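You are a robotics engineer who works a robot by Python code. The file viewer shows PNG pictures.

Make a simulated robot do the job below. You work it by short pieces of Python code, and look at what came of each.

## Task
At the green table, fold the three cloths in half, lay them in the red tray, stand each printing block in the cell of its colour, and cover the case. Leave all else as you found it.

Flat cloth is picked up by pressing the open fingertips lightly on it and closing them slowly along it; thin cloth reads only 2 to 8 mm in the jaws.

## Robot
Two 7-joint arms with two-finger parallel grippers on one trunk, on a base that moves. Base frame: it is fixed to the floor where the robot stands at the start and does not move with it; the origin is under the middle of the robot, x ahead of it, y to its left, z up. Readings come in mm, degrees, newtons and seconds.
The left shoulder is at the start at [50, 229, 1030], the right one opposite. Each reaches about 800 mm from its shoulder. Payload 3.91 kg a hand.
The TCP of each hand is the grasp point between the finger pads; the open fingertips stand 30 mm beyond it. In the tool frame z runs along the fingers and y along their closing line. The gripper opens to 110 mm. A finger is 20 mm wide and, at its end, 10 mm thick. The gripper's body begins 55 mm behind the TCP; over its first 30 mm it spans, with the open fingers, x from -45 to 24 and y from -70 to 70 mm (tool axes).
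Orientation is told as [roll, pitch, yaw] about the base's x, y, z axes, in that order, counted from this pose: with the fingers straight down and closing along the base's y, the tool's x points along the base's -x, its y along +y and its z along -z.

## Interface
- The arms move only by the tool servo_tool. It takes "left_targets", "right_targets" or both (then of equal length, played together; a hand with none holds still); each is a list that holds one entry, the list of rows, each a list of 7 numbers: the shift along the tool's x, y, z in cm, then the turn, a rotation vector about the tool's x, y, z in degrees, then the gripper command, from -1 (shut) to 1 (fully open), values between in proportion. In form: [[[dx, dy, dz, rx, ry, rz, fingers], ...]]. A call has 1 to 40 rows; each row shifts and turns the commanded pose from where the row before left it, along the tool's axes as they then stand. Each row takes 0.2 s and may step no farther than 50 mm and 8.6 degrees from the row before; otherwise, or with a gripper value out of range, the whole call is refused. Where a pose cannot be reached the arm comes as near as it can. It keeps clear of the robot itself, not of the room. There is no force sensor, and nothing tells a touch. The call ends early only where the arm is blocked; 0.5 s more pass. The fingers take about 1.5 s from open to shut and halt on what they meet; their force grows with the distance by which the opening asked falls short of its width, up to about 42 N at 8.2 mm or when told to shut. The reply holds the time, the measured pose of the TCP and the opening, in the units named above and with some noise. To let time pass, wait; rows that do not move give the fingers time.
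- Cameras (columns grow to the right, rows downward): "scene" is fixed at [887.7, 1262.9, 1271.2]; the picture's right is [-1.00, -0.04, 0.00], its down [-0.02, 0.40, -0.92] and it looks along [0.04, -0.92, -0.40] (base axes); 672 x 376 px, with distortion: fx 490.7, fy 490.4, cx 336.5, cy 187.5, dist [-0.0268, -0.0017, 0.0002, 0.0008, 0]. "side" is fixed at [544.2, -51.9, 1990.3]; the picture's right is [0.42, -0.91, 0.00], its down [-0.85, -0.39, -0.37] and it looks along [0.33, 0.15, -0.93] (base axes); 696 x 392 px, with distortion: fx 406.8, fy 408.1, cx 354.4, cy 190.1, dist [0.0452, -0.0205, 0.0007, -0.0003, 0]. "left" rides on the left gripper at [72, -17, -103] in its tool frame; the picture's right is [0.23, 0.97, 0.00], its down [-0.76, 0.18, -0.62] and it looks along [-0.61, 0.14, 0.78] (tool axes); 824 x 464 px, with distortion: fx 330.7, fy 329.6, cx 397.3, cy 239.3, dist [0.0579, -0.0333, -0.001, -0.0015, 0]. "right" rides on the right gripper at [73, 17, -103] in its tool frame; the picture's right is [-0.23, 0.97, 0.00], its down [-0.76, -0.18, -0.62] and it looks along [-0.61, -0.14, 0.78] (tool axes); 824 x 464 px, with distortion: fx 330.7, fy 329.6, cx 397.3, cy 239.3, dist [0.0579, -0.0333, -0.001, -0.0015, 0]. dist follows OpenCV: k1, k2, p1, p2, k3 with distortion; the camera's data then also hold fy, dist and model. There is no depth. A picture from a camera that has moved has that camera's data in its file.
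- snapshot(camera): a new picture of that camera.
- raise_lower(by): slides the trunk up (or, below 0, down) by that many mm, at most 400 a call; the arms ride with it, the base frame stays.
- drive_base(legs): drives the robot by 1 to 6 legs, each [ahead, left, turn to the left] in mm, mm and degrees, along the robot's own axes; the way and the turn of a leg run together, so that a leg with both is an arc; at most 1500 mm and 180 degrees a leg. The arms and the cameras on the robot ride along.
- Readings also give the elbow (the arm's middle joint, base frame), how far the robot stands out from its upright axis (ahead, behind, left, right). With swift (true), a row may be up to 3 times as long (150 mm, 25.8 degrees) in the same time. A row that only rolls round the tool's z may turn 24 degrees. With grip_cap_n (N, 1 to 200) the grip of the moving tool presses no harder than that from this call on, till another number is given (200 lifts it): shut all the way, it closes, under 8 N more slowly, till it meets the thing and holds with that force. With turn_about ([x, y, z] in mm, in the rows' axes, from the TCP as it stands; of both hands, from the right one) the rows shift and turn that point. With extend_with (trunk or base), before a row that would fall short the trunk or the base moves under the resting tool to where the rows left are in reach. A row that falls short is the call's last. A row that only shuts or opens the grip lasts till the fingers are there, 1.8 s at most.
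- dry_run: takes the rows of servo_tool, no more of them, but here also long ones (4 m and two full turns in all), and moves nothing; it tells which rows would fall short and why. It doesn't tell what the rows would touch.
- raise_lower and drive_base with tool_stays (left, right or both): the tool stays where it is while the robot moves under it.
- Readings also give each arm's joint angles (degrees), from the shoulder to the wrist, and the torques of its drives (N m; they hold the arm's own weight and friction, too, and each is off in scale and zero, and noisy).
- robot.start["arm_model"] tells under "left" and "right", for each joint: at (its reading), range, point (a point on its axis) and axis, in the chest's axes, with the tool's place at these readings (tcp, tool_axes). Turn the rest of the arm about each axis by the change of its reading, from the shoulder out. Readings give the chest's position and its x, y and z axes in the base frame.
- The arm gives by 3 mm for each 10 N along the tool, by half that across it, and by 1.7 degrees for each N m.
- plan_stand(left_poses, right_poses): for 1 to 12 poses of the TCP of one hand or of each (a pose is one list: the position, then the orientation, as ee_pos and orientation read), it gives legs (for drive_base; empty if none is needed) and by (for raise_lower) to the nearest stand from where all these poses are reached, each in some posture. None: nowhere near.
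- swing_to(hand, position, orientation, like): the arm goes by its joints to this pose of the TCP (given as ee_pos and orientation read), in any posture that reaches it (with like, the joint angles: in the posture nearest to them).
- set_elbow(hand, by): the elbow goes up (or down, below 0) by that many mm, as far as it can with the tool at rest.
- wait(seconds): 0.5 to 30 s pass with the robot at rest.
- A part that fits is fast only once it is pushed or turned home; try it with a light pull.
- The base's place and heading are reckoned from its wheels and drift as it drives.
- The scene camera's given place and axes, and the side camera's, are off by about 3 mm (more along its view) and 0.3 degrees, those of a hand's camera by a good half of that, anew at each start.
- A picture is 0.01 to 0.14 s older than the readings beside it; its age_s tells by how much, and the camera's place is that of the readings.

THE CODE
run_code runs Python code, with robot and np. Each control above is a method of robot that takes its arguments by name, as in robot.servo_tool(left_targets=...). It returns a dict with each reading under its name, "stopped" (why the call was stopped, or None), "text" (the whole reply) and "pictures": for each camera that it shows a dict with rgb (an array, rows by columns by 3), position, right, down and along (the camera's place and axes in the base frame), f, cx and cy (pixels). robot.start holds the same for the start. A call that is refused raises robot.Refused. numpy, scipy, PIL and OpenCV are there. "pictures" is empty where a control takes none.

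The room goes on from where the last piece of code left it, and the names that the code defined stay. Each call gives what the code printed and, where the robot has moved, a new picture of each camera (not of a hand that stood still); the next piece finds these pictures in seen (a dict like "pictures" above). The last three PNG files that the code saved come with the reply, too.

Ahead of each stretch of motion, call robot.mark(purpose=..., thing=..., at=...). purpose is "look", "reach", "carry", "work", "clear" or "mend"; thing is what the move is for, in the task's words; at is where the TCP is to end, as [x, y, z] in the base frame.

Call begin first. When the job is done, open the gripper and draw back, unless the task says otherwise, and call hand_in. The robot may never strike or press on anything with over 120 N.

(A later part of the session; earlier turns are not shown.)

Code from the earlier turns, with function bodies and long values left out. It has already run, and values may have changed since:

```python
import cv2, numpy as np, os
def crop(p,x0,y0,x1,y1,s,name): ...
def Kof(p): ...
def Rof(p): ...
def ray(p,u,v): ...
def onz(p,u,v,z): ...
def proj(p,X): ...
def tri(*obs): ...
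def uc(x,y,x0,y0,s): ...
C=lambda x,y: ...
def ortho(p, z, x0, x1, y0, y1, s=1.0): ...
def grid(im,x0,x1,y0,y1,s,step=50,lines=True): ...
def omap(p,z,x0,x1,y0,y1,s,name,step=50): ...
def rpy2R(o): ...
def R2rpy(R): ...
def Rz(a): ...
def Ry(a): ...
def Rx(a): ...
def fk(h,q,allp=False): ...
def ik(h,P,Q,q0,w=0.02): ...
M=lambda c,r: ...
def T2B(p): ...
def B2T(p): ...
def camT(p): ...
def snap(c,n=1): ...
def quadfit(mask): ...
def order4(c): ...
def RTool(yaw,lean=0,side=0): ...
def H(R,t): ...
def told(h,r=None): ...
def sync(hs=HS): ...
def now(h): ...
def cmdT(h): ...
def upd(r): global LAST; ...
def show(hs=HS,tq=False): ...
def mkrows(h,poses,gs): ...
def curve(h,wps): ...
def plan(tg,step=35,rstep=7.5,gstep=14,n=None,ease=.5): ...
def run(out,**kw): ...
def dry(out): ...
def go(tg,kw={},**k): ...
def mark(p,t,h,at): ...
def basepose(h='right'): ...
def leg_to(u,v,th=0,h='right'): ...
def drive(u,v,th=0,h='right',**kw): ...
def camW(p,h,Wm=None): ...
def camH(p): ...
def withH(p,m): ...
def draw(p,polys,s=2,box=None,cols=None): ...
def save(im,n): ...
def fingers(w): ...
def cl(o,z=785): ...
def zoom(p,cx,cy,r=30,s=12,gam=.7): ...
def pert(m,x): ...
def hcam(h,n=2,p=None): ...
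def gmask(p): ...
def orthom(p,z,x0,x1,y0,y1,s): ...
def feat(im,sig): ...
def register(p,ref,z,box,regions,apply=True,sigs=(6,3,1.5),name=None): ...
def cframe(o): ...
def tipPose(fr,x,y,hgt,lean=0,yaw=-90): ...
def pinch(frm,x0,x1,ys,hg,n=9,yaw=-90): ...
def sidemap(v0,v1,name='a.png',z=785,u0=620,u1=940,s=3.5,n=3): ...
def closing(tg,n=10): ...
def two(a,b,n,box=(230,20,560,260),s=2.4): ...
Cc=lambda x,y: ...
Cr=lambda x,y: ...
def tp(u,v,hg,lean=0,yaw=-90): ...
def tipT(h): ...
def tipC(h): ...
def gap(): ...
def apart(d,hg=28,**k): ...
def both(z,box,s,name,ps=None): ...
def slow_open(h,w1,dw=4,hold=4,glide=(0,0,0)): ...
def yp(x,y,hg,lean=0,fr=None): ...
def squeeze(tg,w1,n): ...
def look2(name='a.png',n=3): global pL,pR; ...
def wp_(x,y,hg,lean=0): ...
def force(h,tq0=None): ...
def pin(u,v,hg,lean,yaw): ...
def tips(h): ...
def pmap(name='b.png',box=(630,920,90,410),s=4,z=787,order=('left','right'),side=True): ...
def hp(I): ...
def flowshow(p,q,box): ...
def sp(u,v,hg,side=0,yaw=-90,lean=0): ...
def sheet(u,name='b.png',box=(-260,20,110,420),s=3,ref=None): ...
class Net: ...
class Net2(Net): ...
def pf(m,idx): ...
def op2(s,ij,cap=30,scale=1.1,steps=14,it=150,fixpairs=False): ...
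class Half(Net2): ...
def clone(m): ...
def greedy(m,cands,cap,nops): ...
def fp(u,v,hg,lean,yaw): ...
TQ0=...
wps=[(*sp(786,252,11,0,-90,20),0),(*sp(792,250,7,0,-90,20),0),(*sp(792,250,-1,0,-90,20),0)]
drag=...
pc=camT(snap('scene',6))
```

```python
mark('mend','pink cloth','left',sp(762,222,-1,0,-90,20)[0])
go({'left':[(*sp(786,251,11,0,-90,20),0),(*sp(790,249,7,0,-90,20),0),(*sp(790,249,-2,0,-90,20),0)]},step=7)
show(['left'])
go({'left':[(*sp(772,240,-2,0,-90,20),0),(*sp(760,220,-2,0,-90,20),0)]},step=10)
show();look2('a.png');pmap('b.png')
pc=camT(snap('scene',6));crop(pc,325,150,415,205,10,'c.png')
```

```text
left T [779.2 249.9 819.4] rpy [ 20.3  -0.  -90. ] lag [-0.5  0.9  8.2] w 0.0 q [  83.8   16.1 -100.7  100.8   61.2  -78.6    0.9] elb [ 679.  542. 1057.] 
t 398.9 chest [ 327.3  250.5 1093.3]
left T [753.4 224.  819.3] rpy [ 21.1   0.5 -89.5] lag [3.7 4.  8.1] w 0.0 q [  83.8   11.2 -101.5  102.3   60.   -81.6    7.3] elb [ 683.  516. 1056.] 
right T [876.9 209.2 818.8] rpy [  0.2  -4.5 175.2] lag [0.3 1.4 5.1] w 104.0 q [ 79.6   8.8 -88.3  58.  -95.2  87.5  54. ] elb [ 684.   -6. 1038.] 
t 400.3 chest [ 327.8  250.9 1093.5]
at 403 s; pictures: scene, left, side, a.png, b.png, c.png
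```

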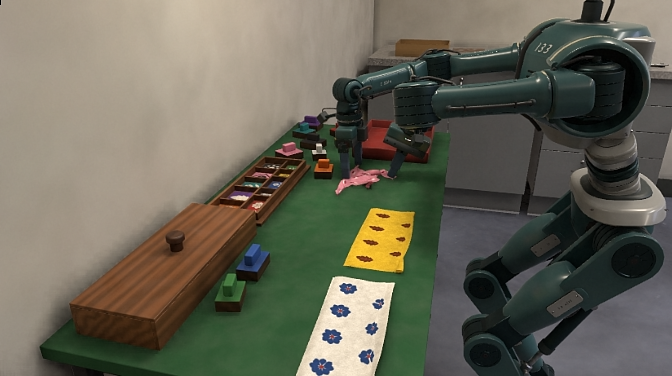

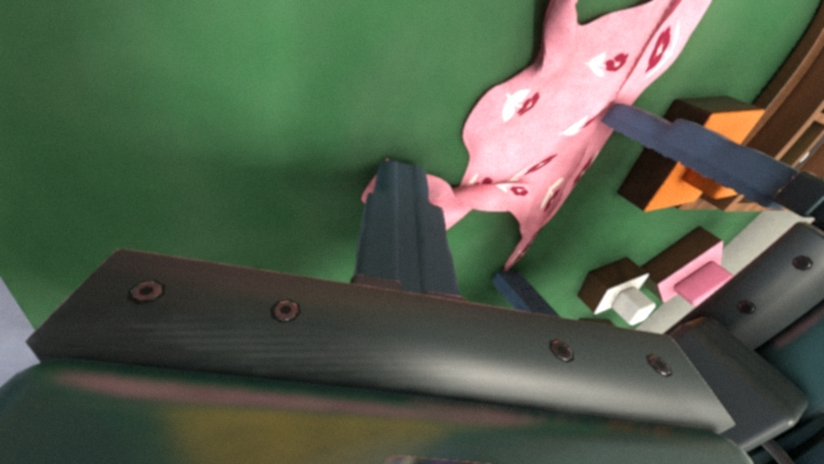

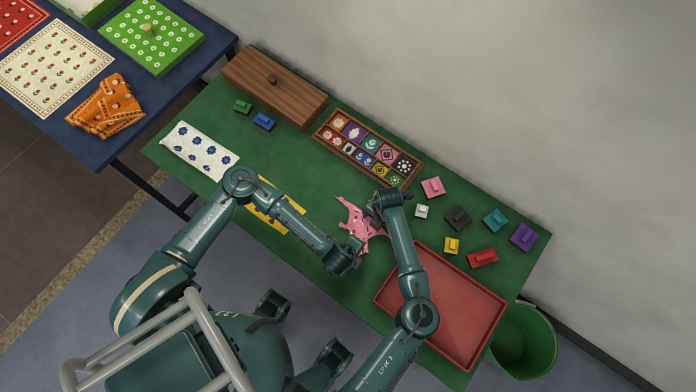

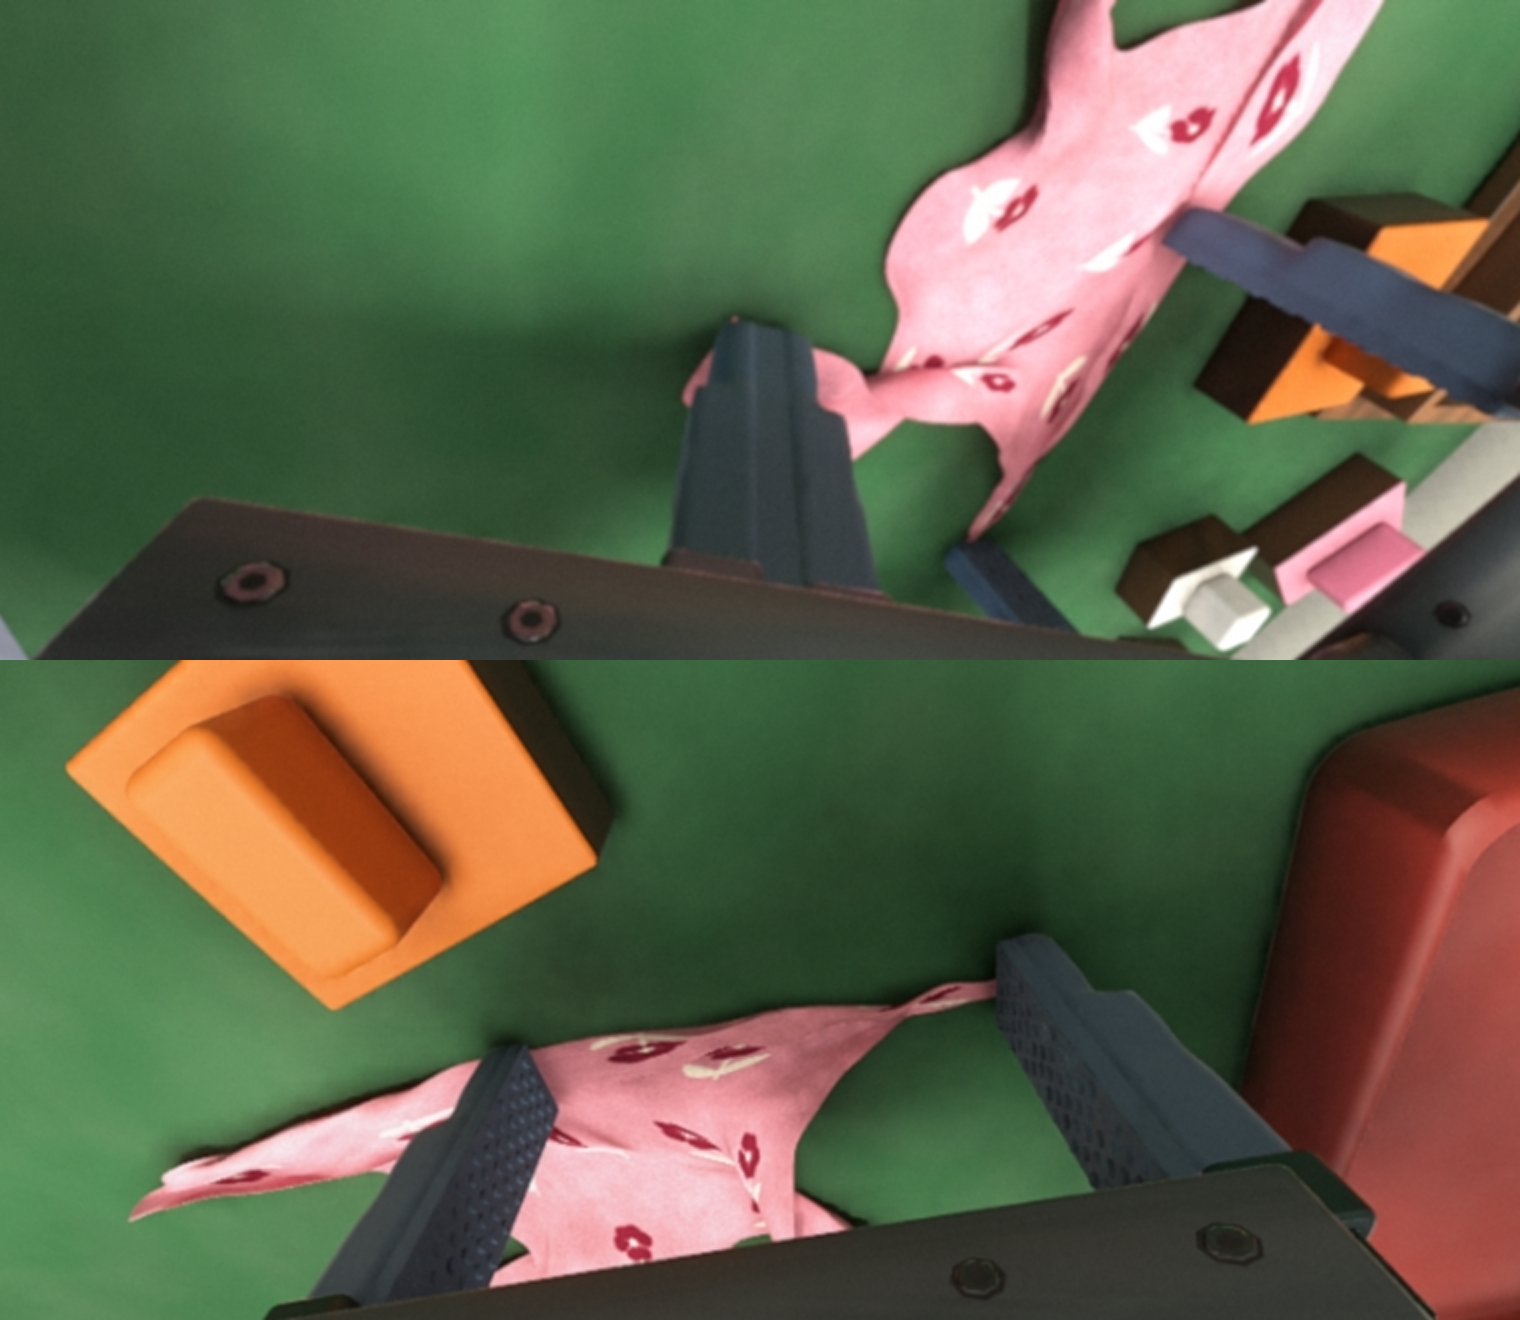

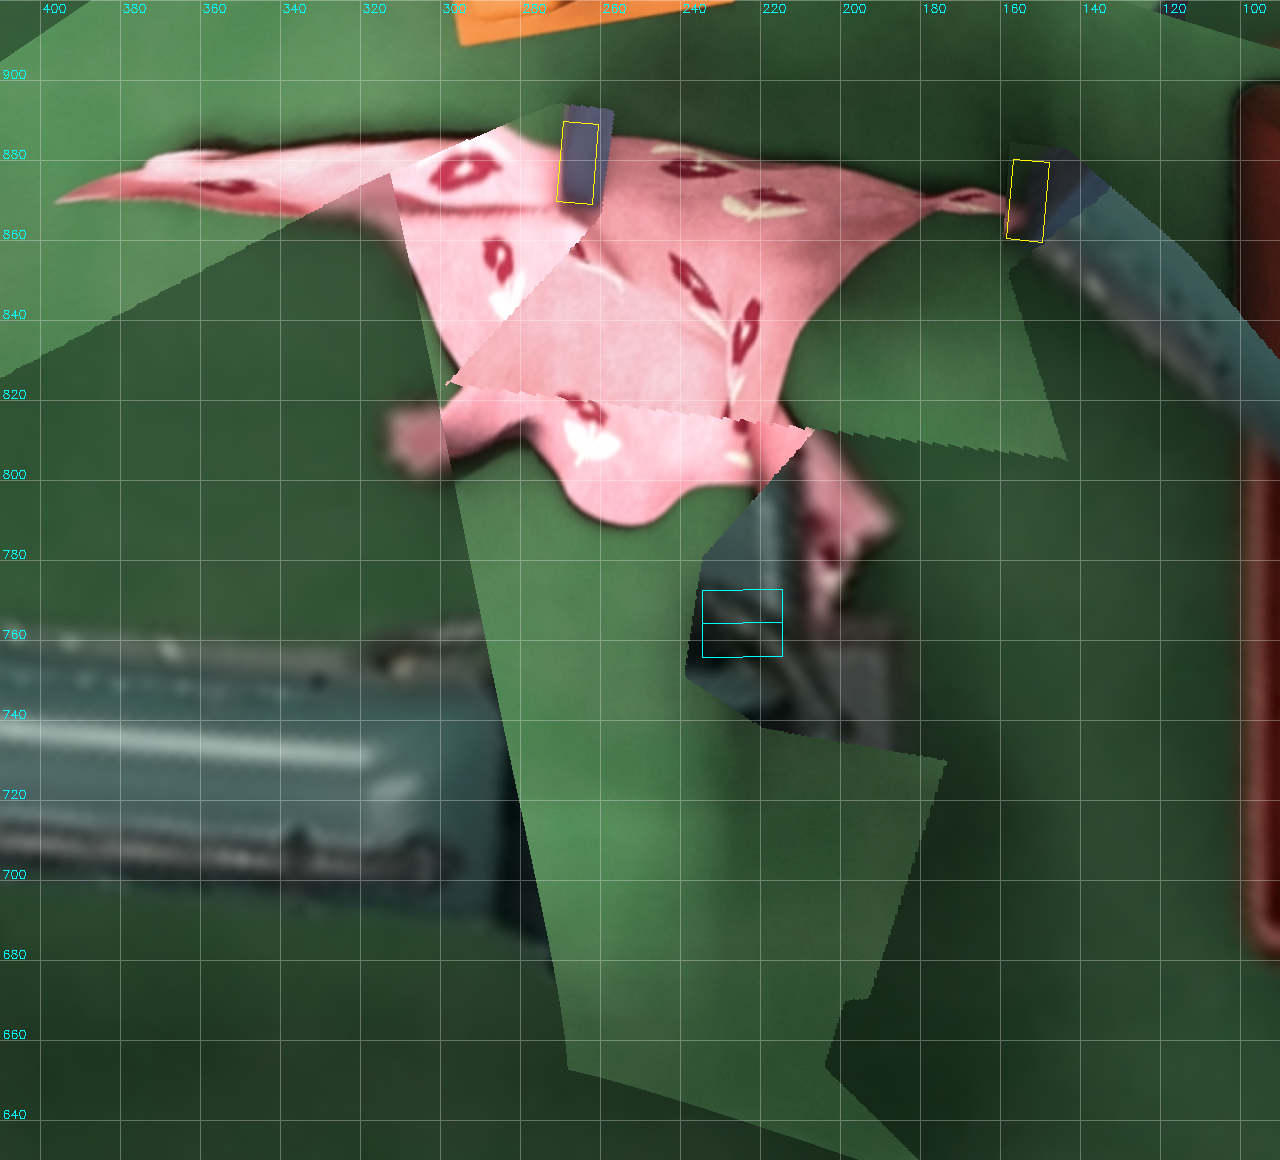

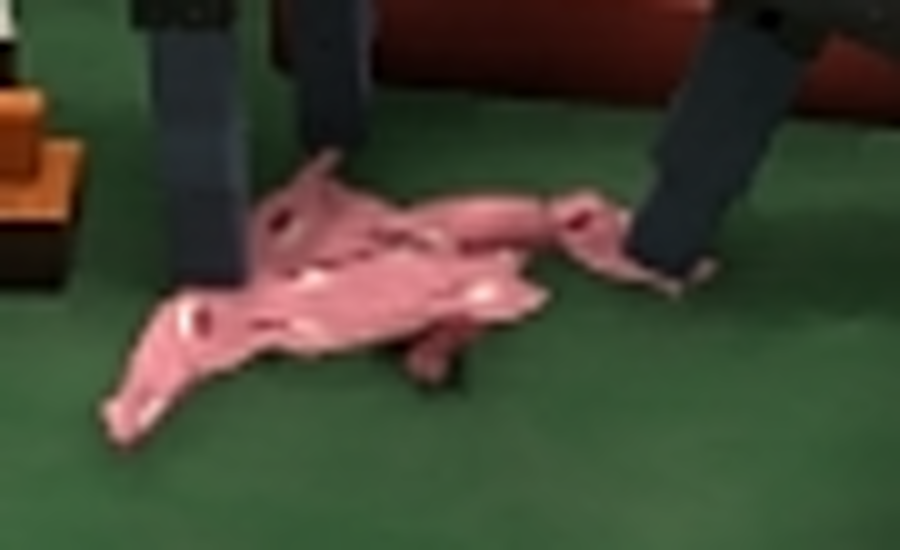

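```python
mark('mend','pink cloth','left',sp(765,152,0,0,-90,20)[0])
go({'left':[(*sp(752,195,0,0,-90,20),0),(*sp(753,170,0,0,-90,20),0),(*sp(764,150,0,0,-90,20),0)]},step=12)
show();look2('a.png');pmap('b.png',order=('right','left'))
pc=camT(snap('scene',6));crop(pc,325,145,415,200,10,'c.png')
```

```text
left T [752.8 152.5 819.4] rpy [ 20.    0.4 -89.9] lag [-0.9  2.5  6.2] w 0.0 q [ 82.1  -1.5 -99.3  89.   62.1 -82.8   5.5] elb [ 683.  447. 1047.] 
right T [876.8 209.3 818.8] rpy [  0.2  -4.4 175.2] lag [0.2 1.5 5.1] w 104.0 q [ 79.6   8.8 -88.3  58.  -95.2  87.4  54. ] elb [ 684.   -6. 1038.] 
t 404.9 chest [ 327.5  250.8 1093.4]
at 405 s; pictures: scene, left, side, a.png, b.png, c.png
```

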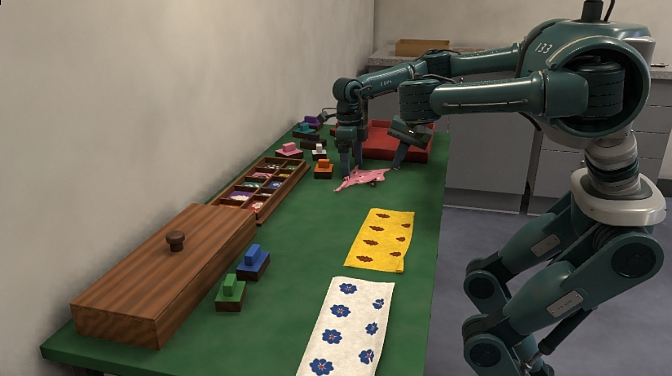

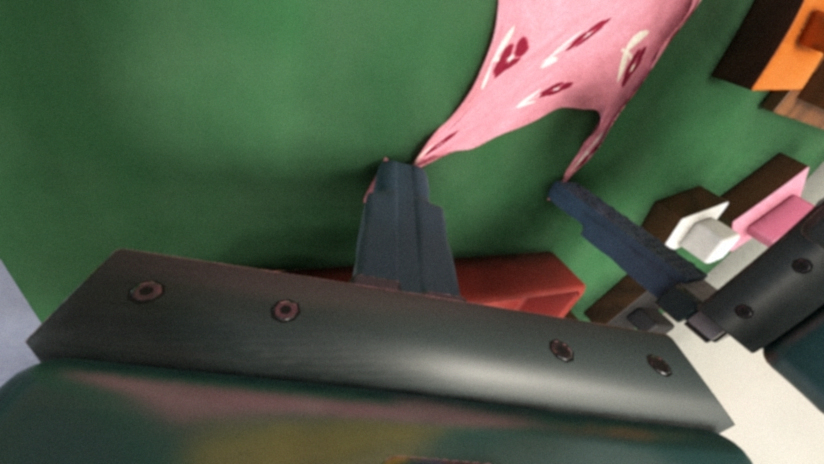

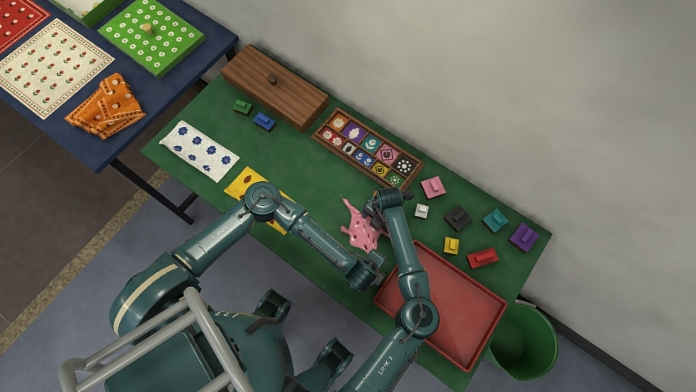

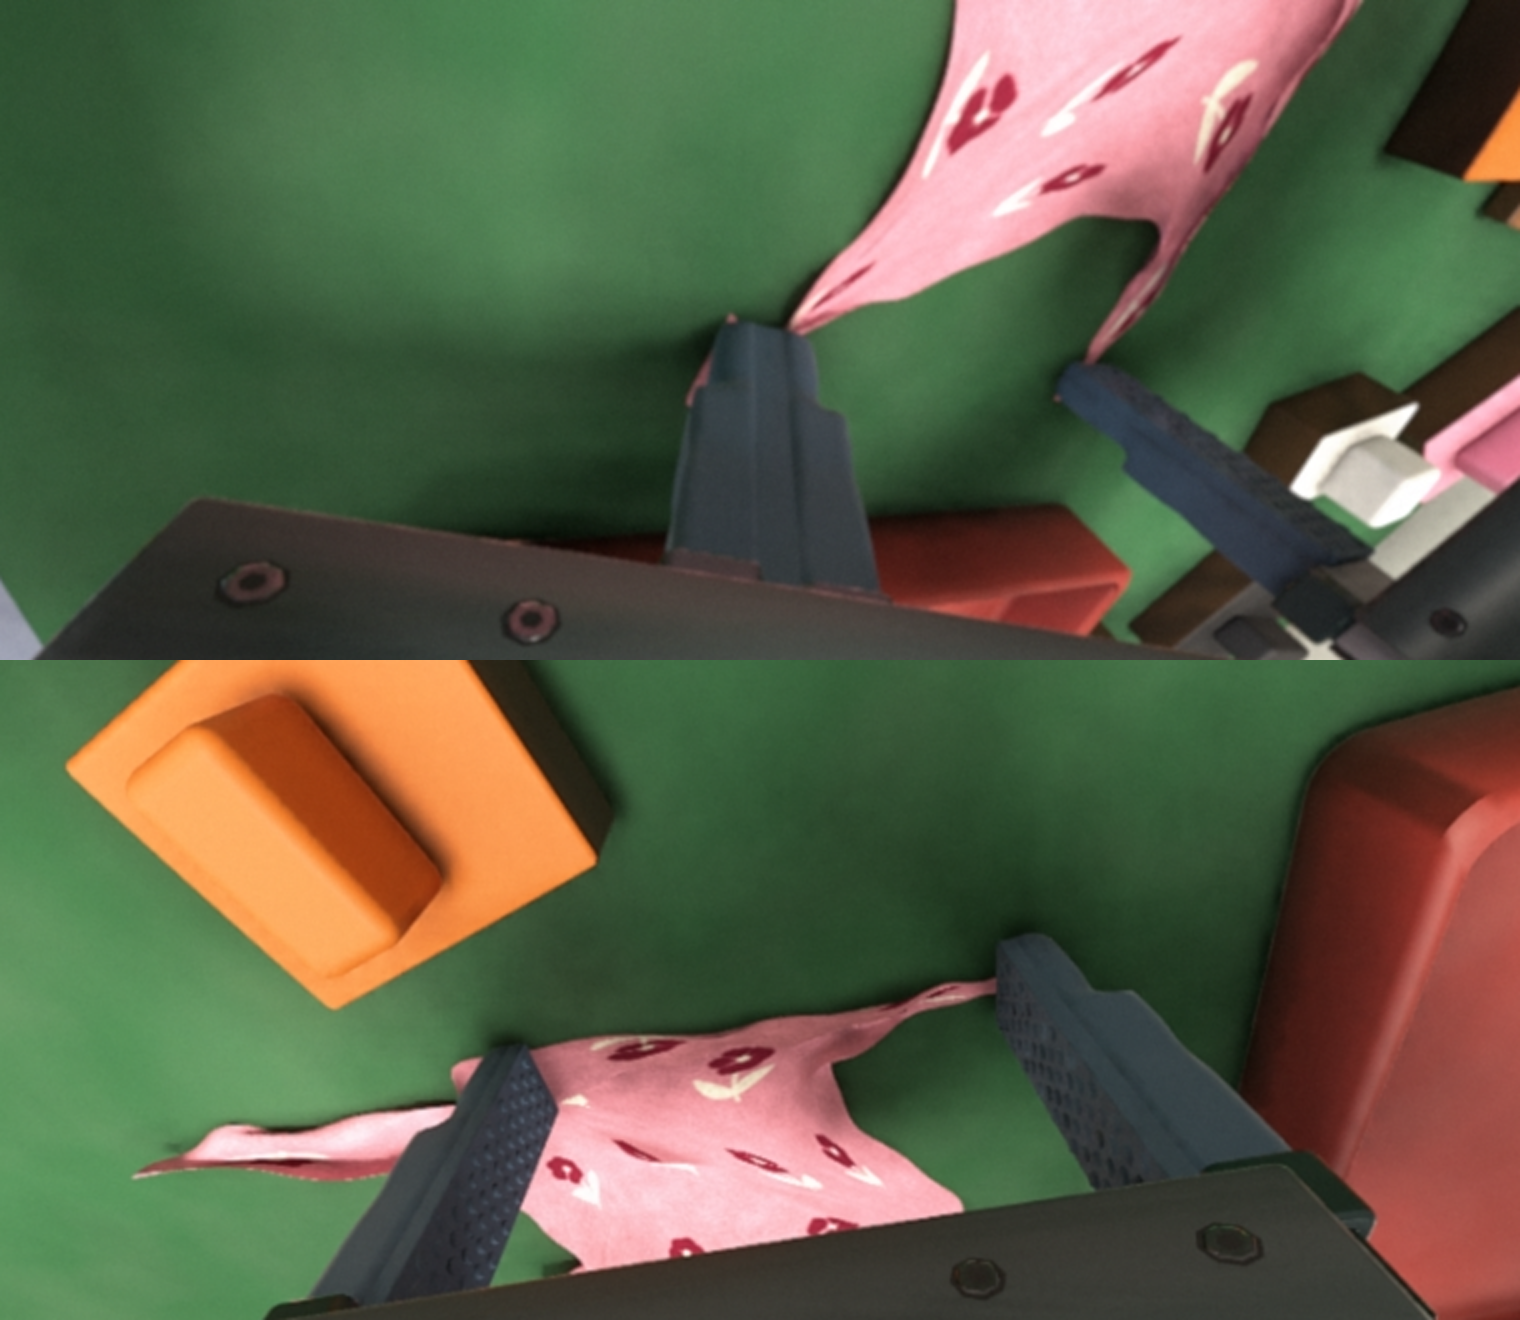

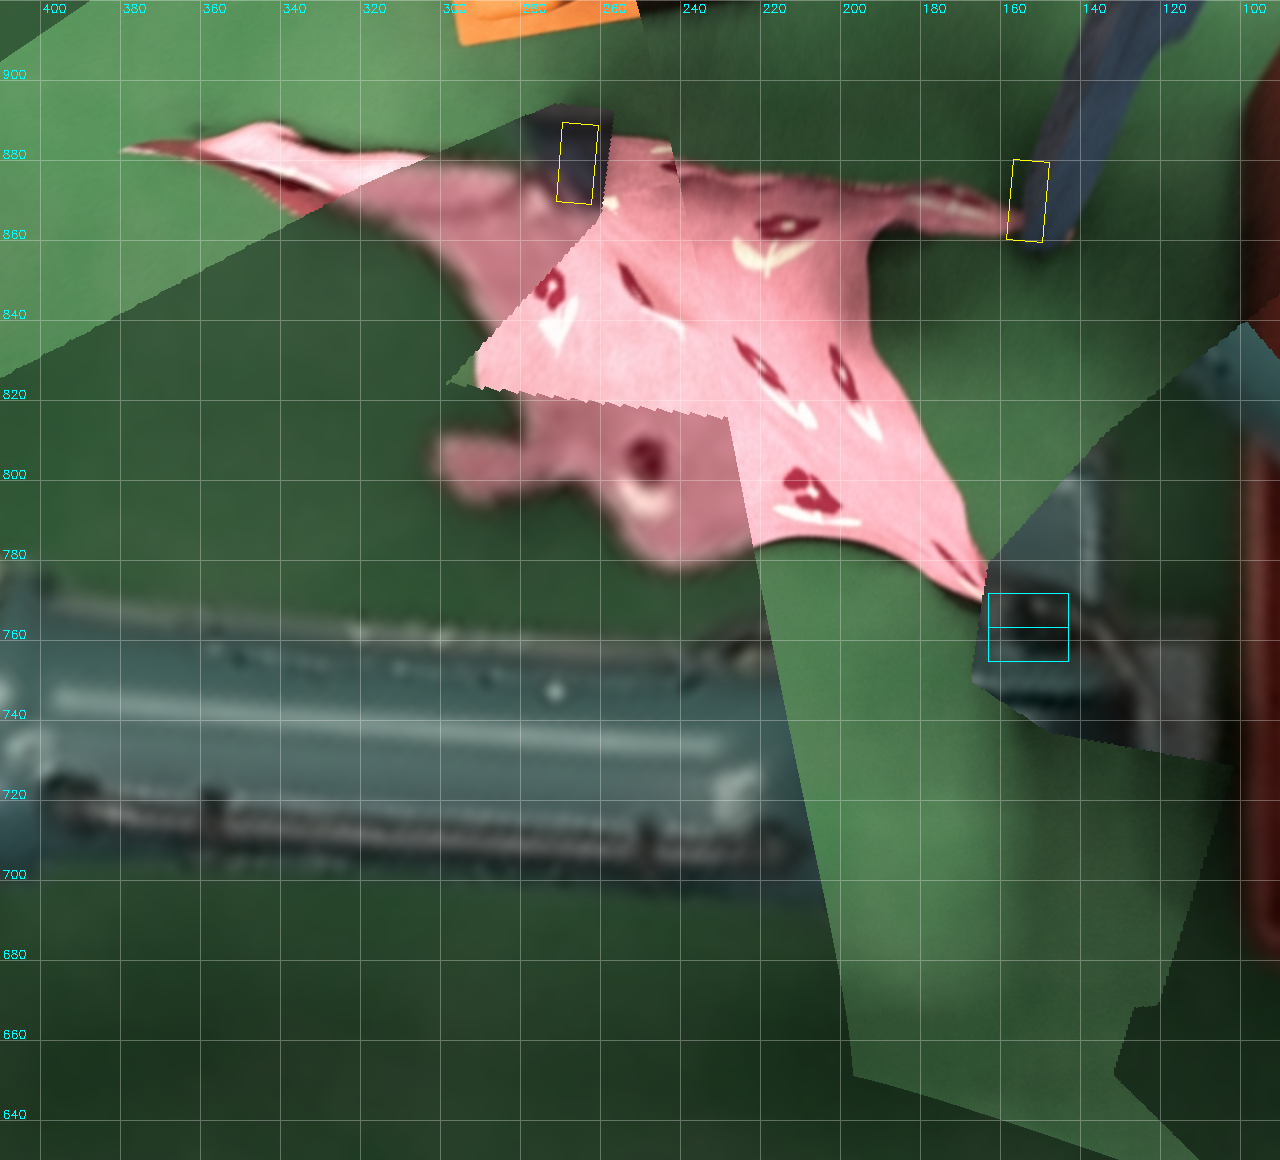

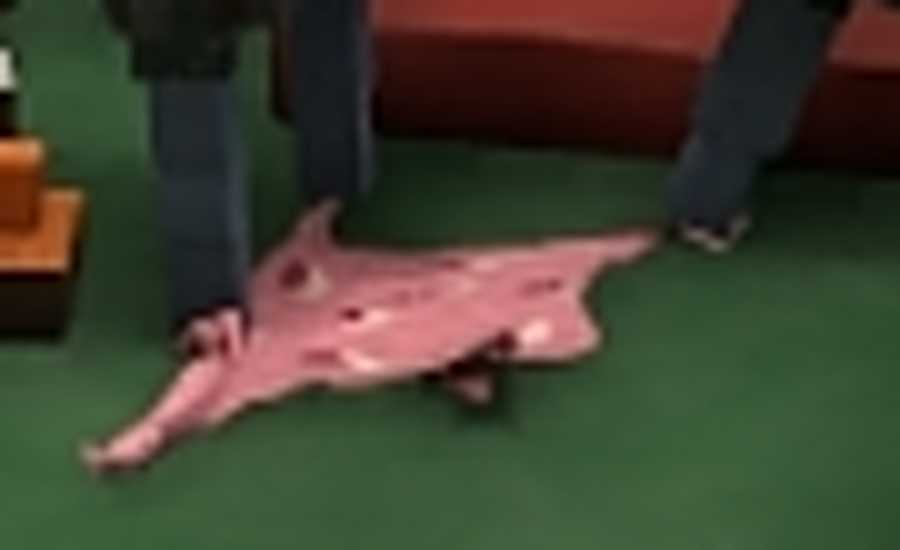

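```python
mark('mend','pink cloth','left',pin(772,196,16,14,-17)[0])
pl=plan({'left':[(*sp(762,151,14,0,-90,20),0),(*sp(760,170,36,0,-62,17),40),(*pin(770,194,30,14,-22),80),(*pin(772,196,16,14,-17),84)]},step=20)
dry(pl);run(pl);show();look2('a.png');pmap('b.png',order=('right','left'))
pc=camT(snap('scene',6));crop(pc,325,145,415,200,10,'c.png')
```

```text
13 rows: every row is in reach
left T [774.6 196.2 833. ] rpy [ -0.1 -14.2 -17. ] lag [0.9 0.7 0.5] w 84.0 q [ 75.    9.4 -86.6  92.5  62.4 -85.7  66.6] elb [ 676.  506. 1014.] 
right T [877.  209.2 818.8] rpy [  0.2  -4.6 175.2] lag [0.4 1.4 5.1] w 104.0 q [ 79.7   8.8 -88.2  58.1 -95.1  87.6  54.1] elb [ 684.   -6. 1038.] 
t 409.5 chest [ 328.6  250.4 1092.6]
at 410 s; pictures: scene, left, side, a.png, b.png, c.png
```

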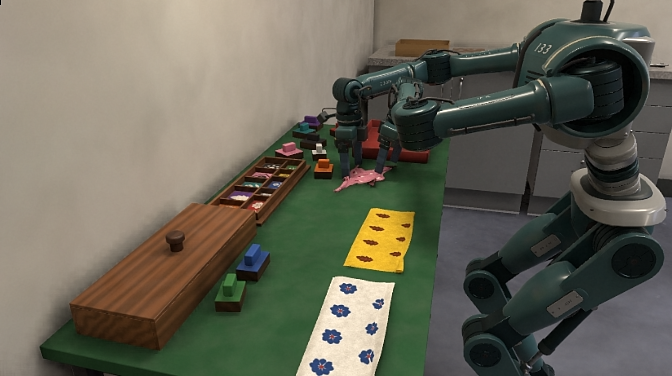

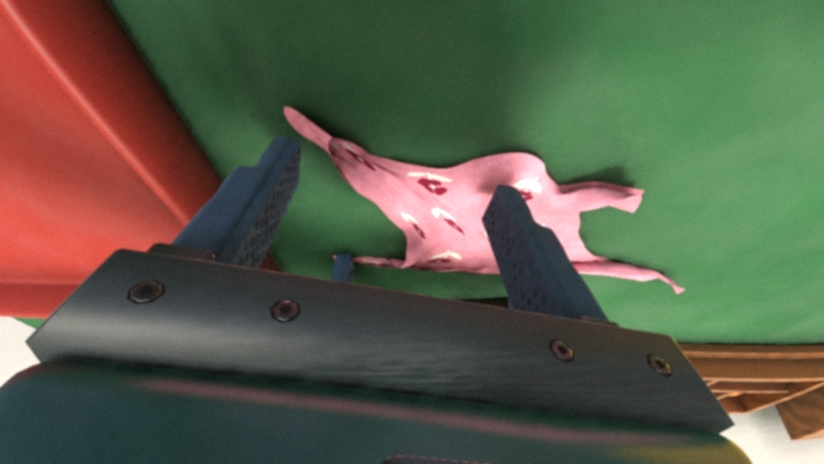

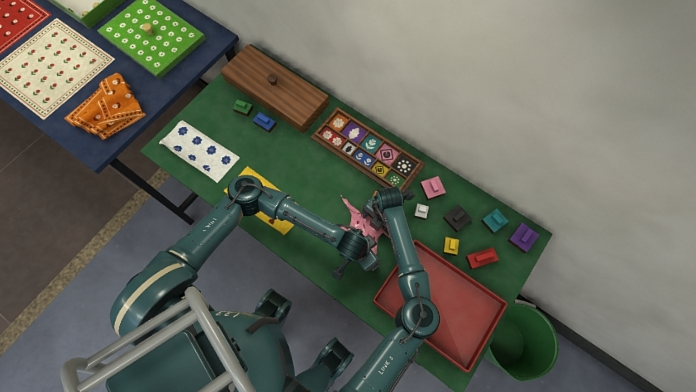

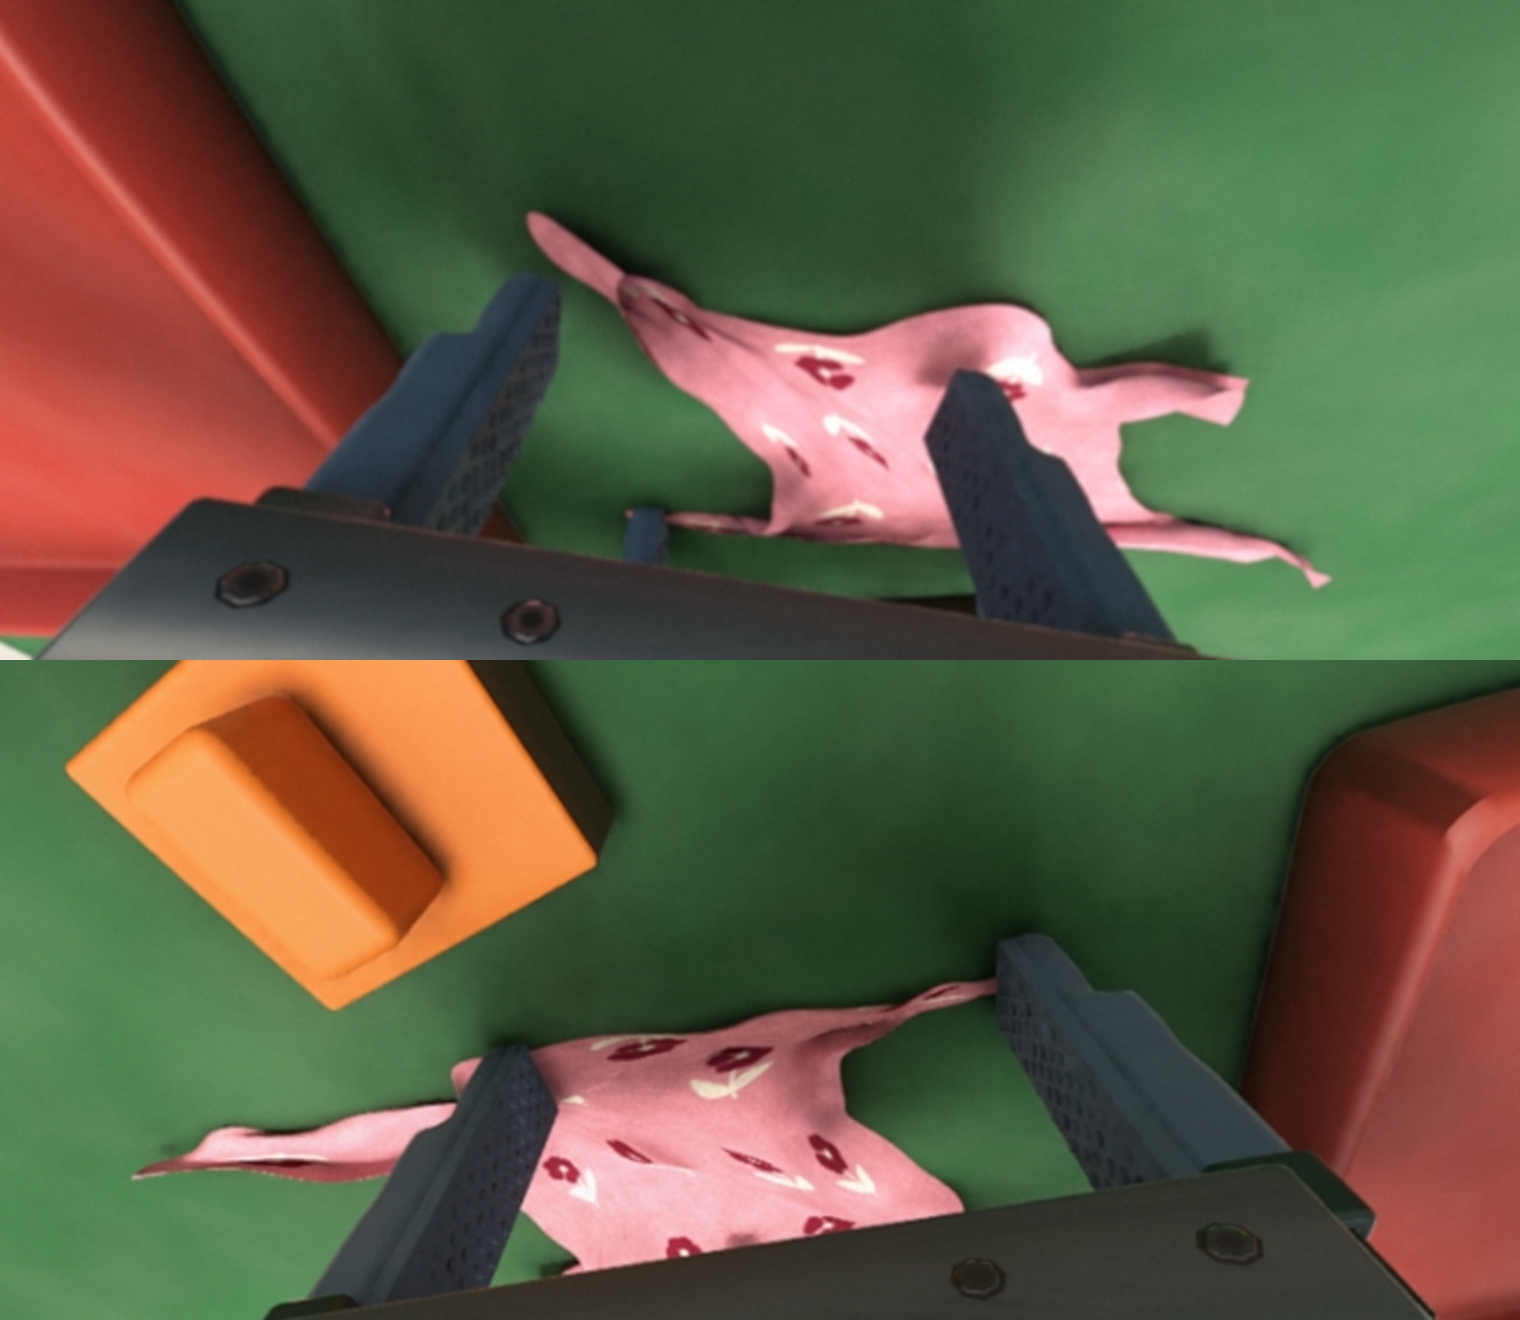

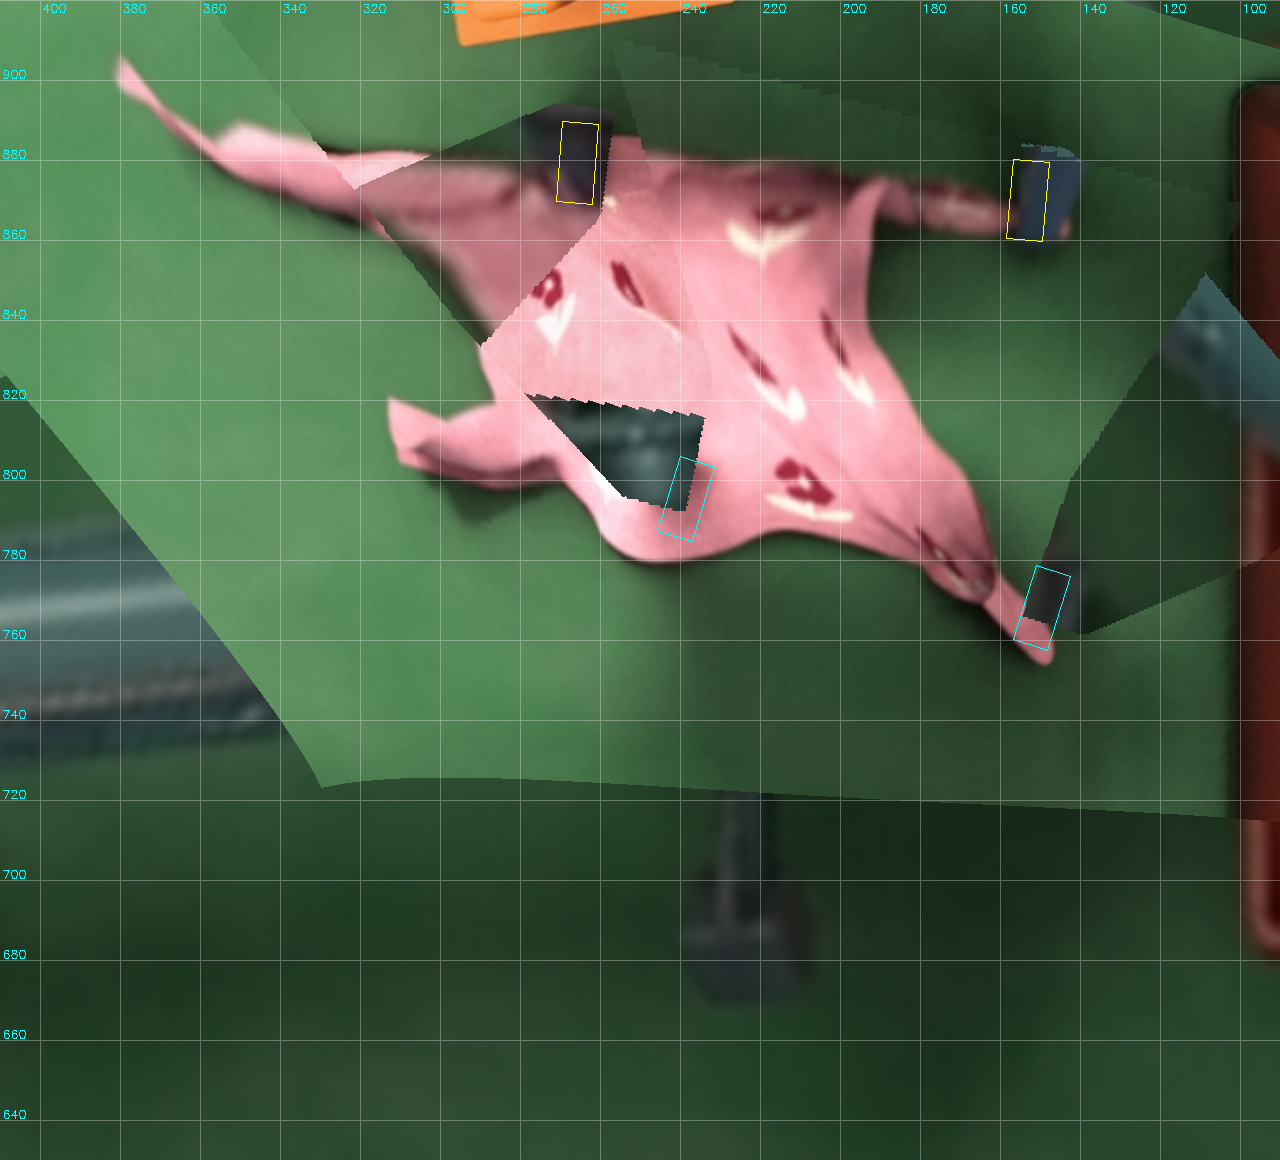

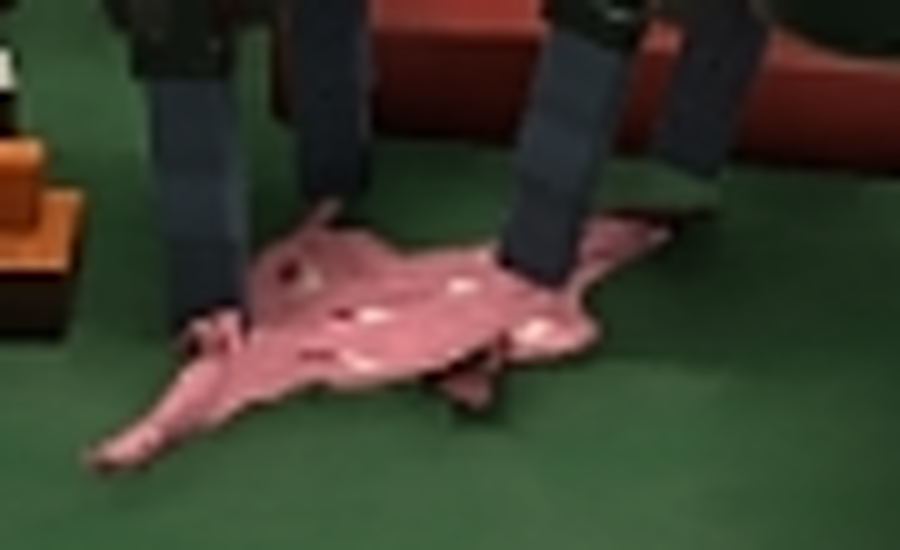

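```python
mark('mend','pink cloth','left',fp(779,198,-6,6,-16)[0])
pl=plan({'left':[(*fp(779,198,8,7,-16),80),(*fp(779,198,-6,6,-16),80)],'right':[(*fp(874,208,-3,-5,-185),104),(*fp(874,208,-6,-4,-185),104)]},step=8)
dry(pl);run(pl);show();print(force('right',TQ0['right']),force('left',TQ0['left']));look2('a.png');pmap('b.png',order=('right','left'))
```

```text
4 rows: every row is in reach
left T [775.9 199.1 818.3] rpy [  0.4  -6.2 -16. ] lag [-0.1  0.2  8.4] w 79.8 q [ 73.7   6.9 -85.7  84.6  68.2 -88.2  61.8] elb [ 676.  493. 1008.] 
right T [876.5 209.3 818.7] rpy [  0.2  -3.7 175.2] lag [0.4 1.5 9.1] w 104.0 q [ 79.6   9.  -88.4  58.8 -95.7  87.   54.6] elb [ 683.   -8. 1038.] 
t 411.3 chest [ 327.   250.3 1092.9]
[-1.4 -2.3 11.4] [ 0.4  2.1 13.5]
at 412 s; pictures: scene, left, side, a.png, b.png
```

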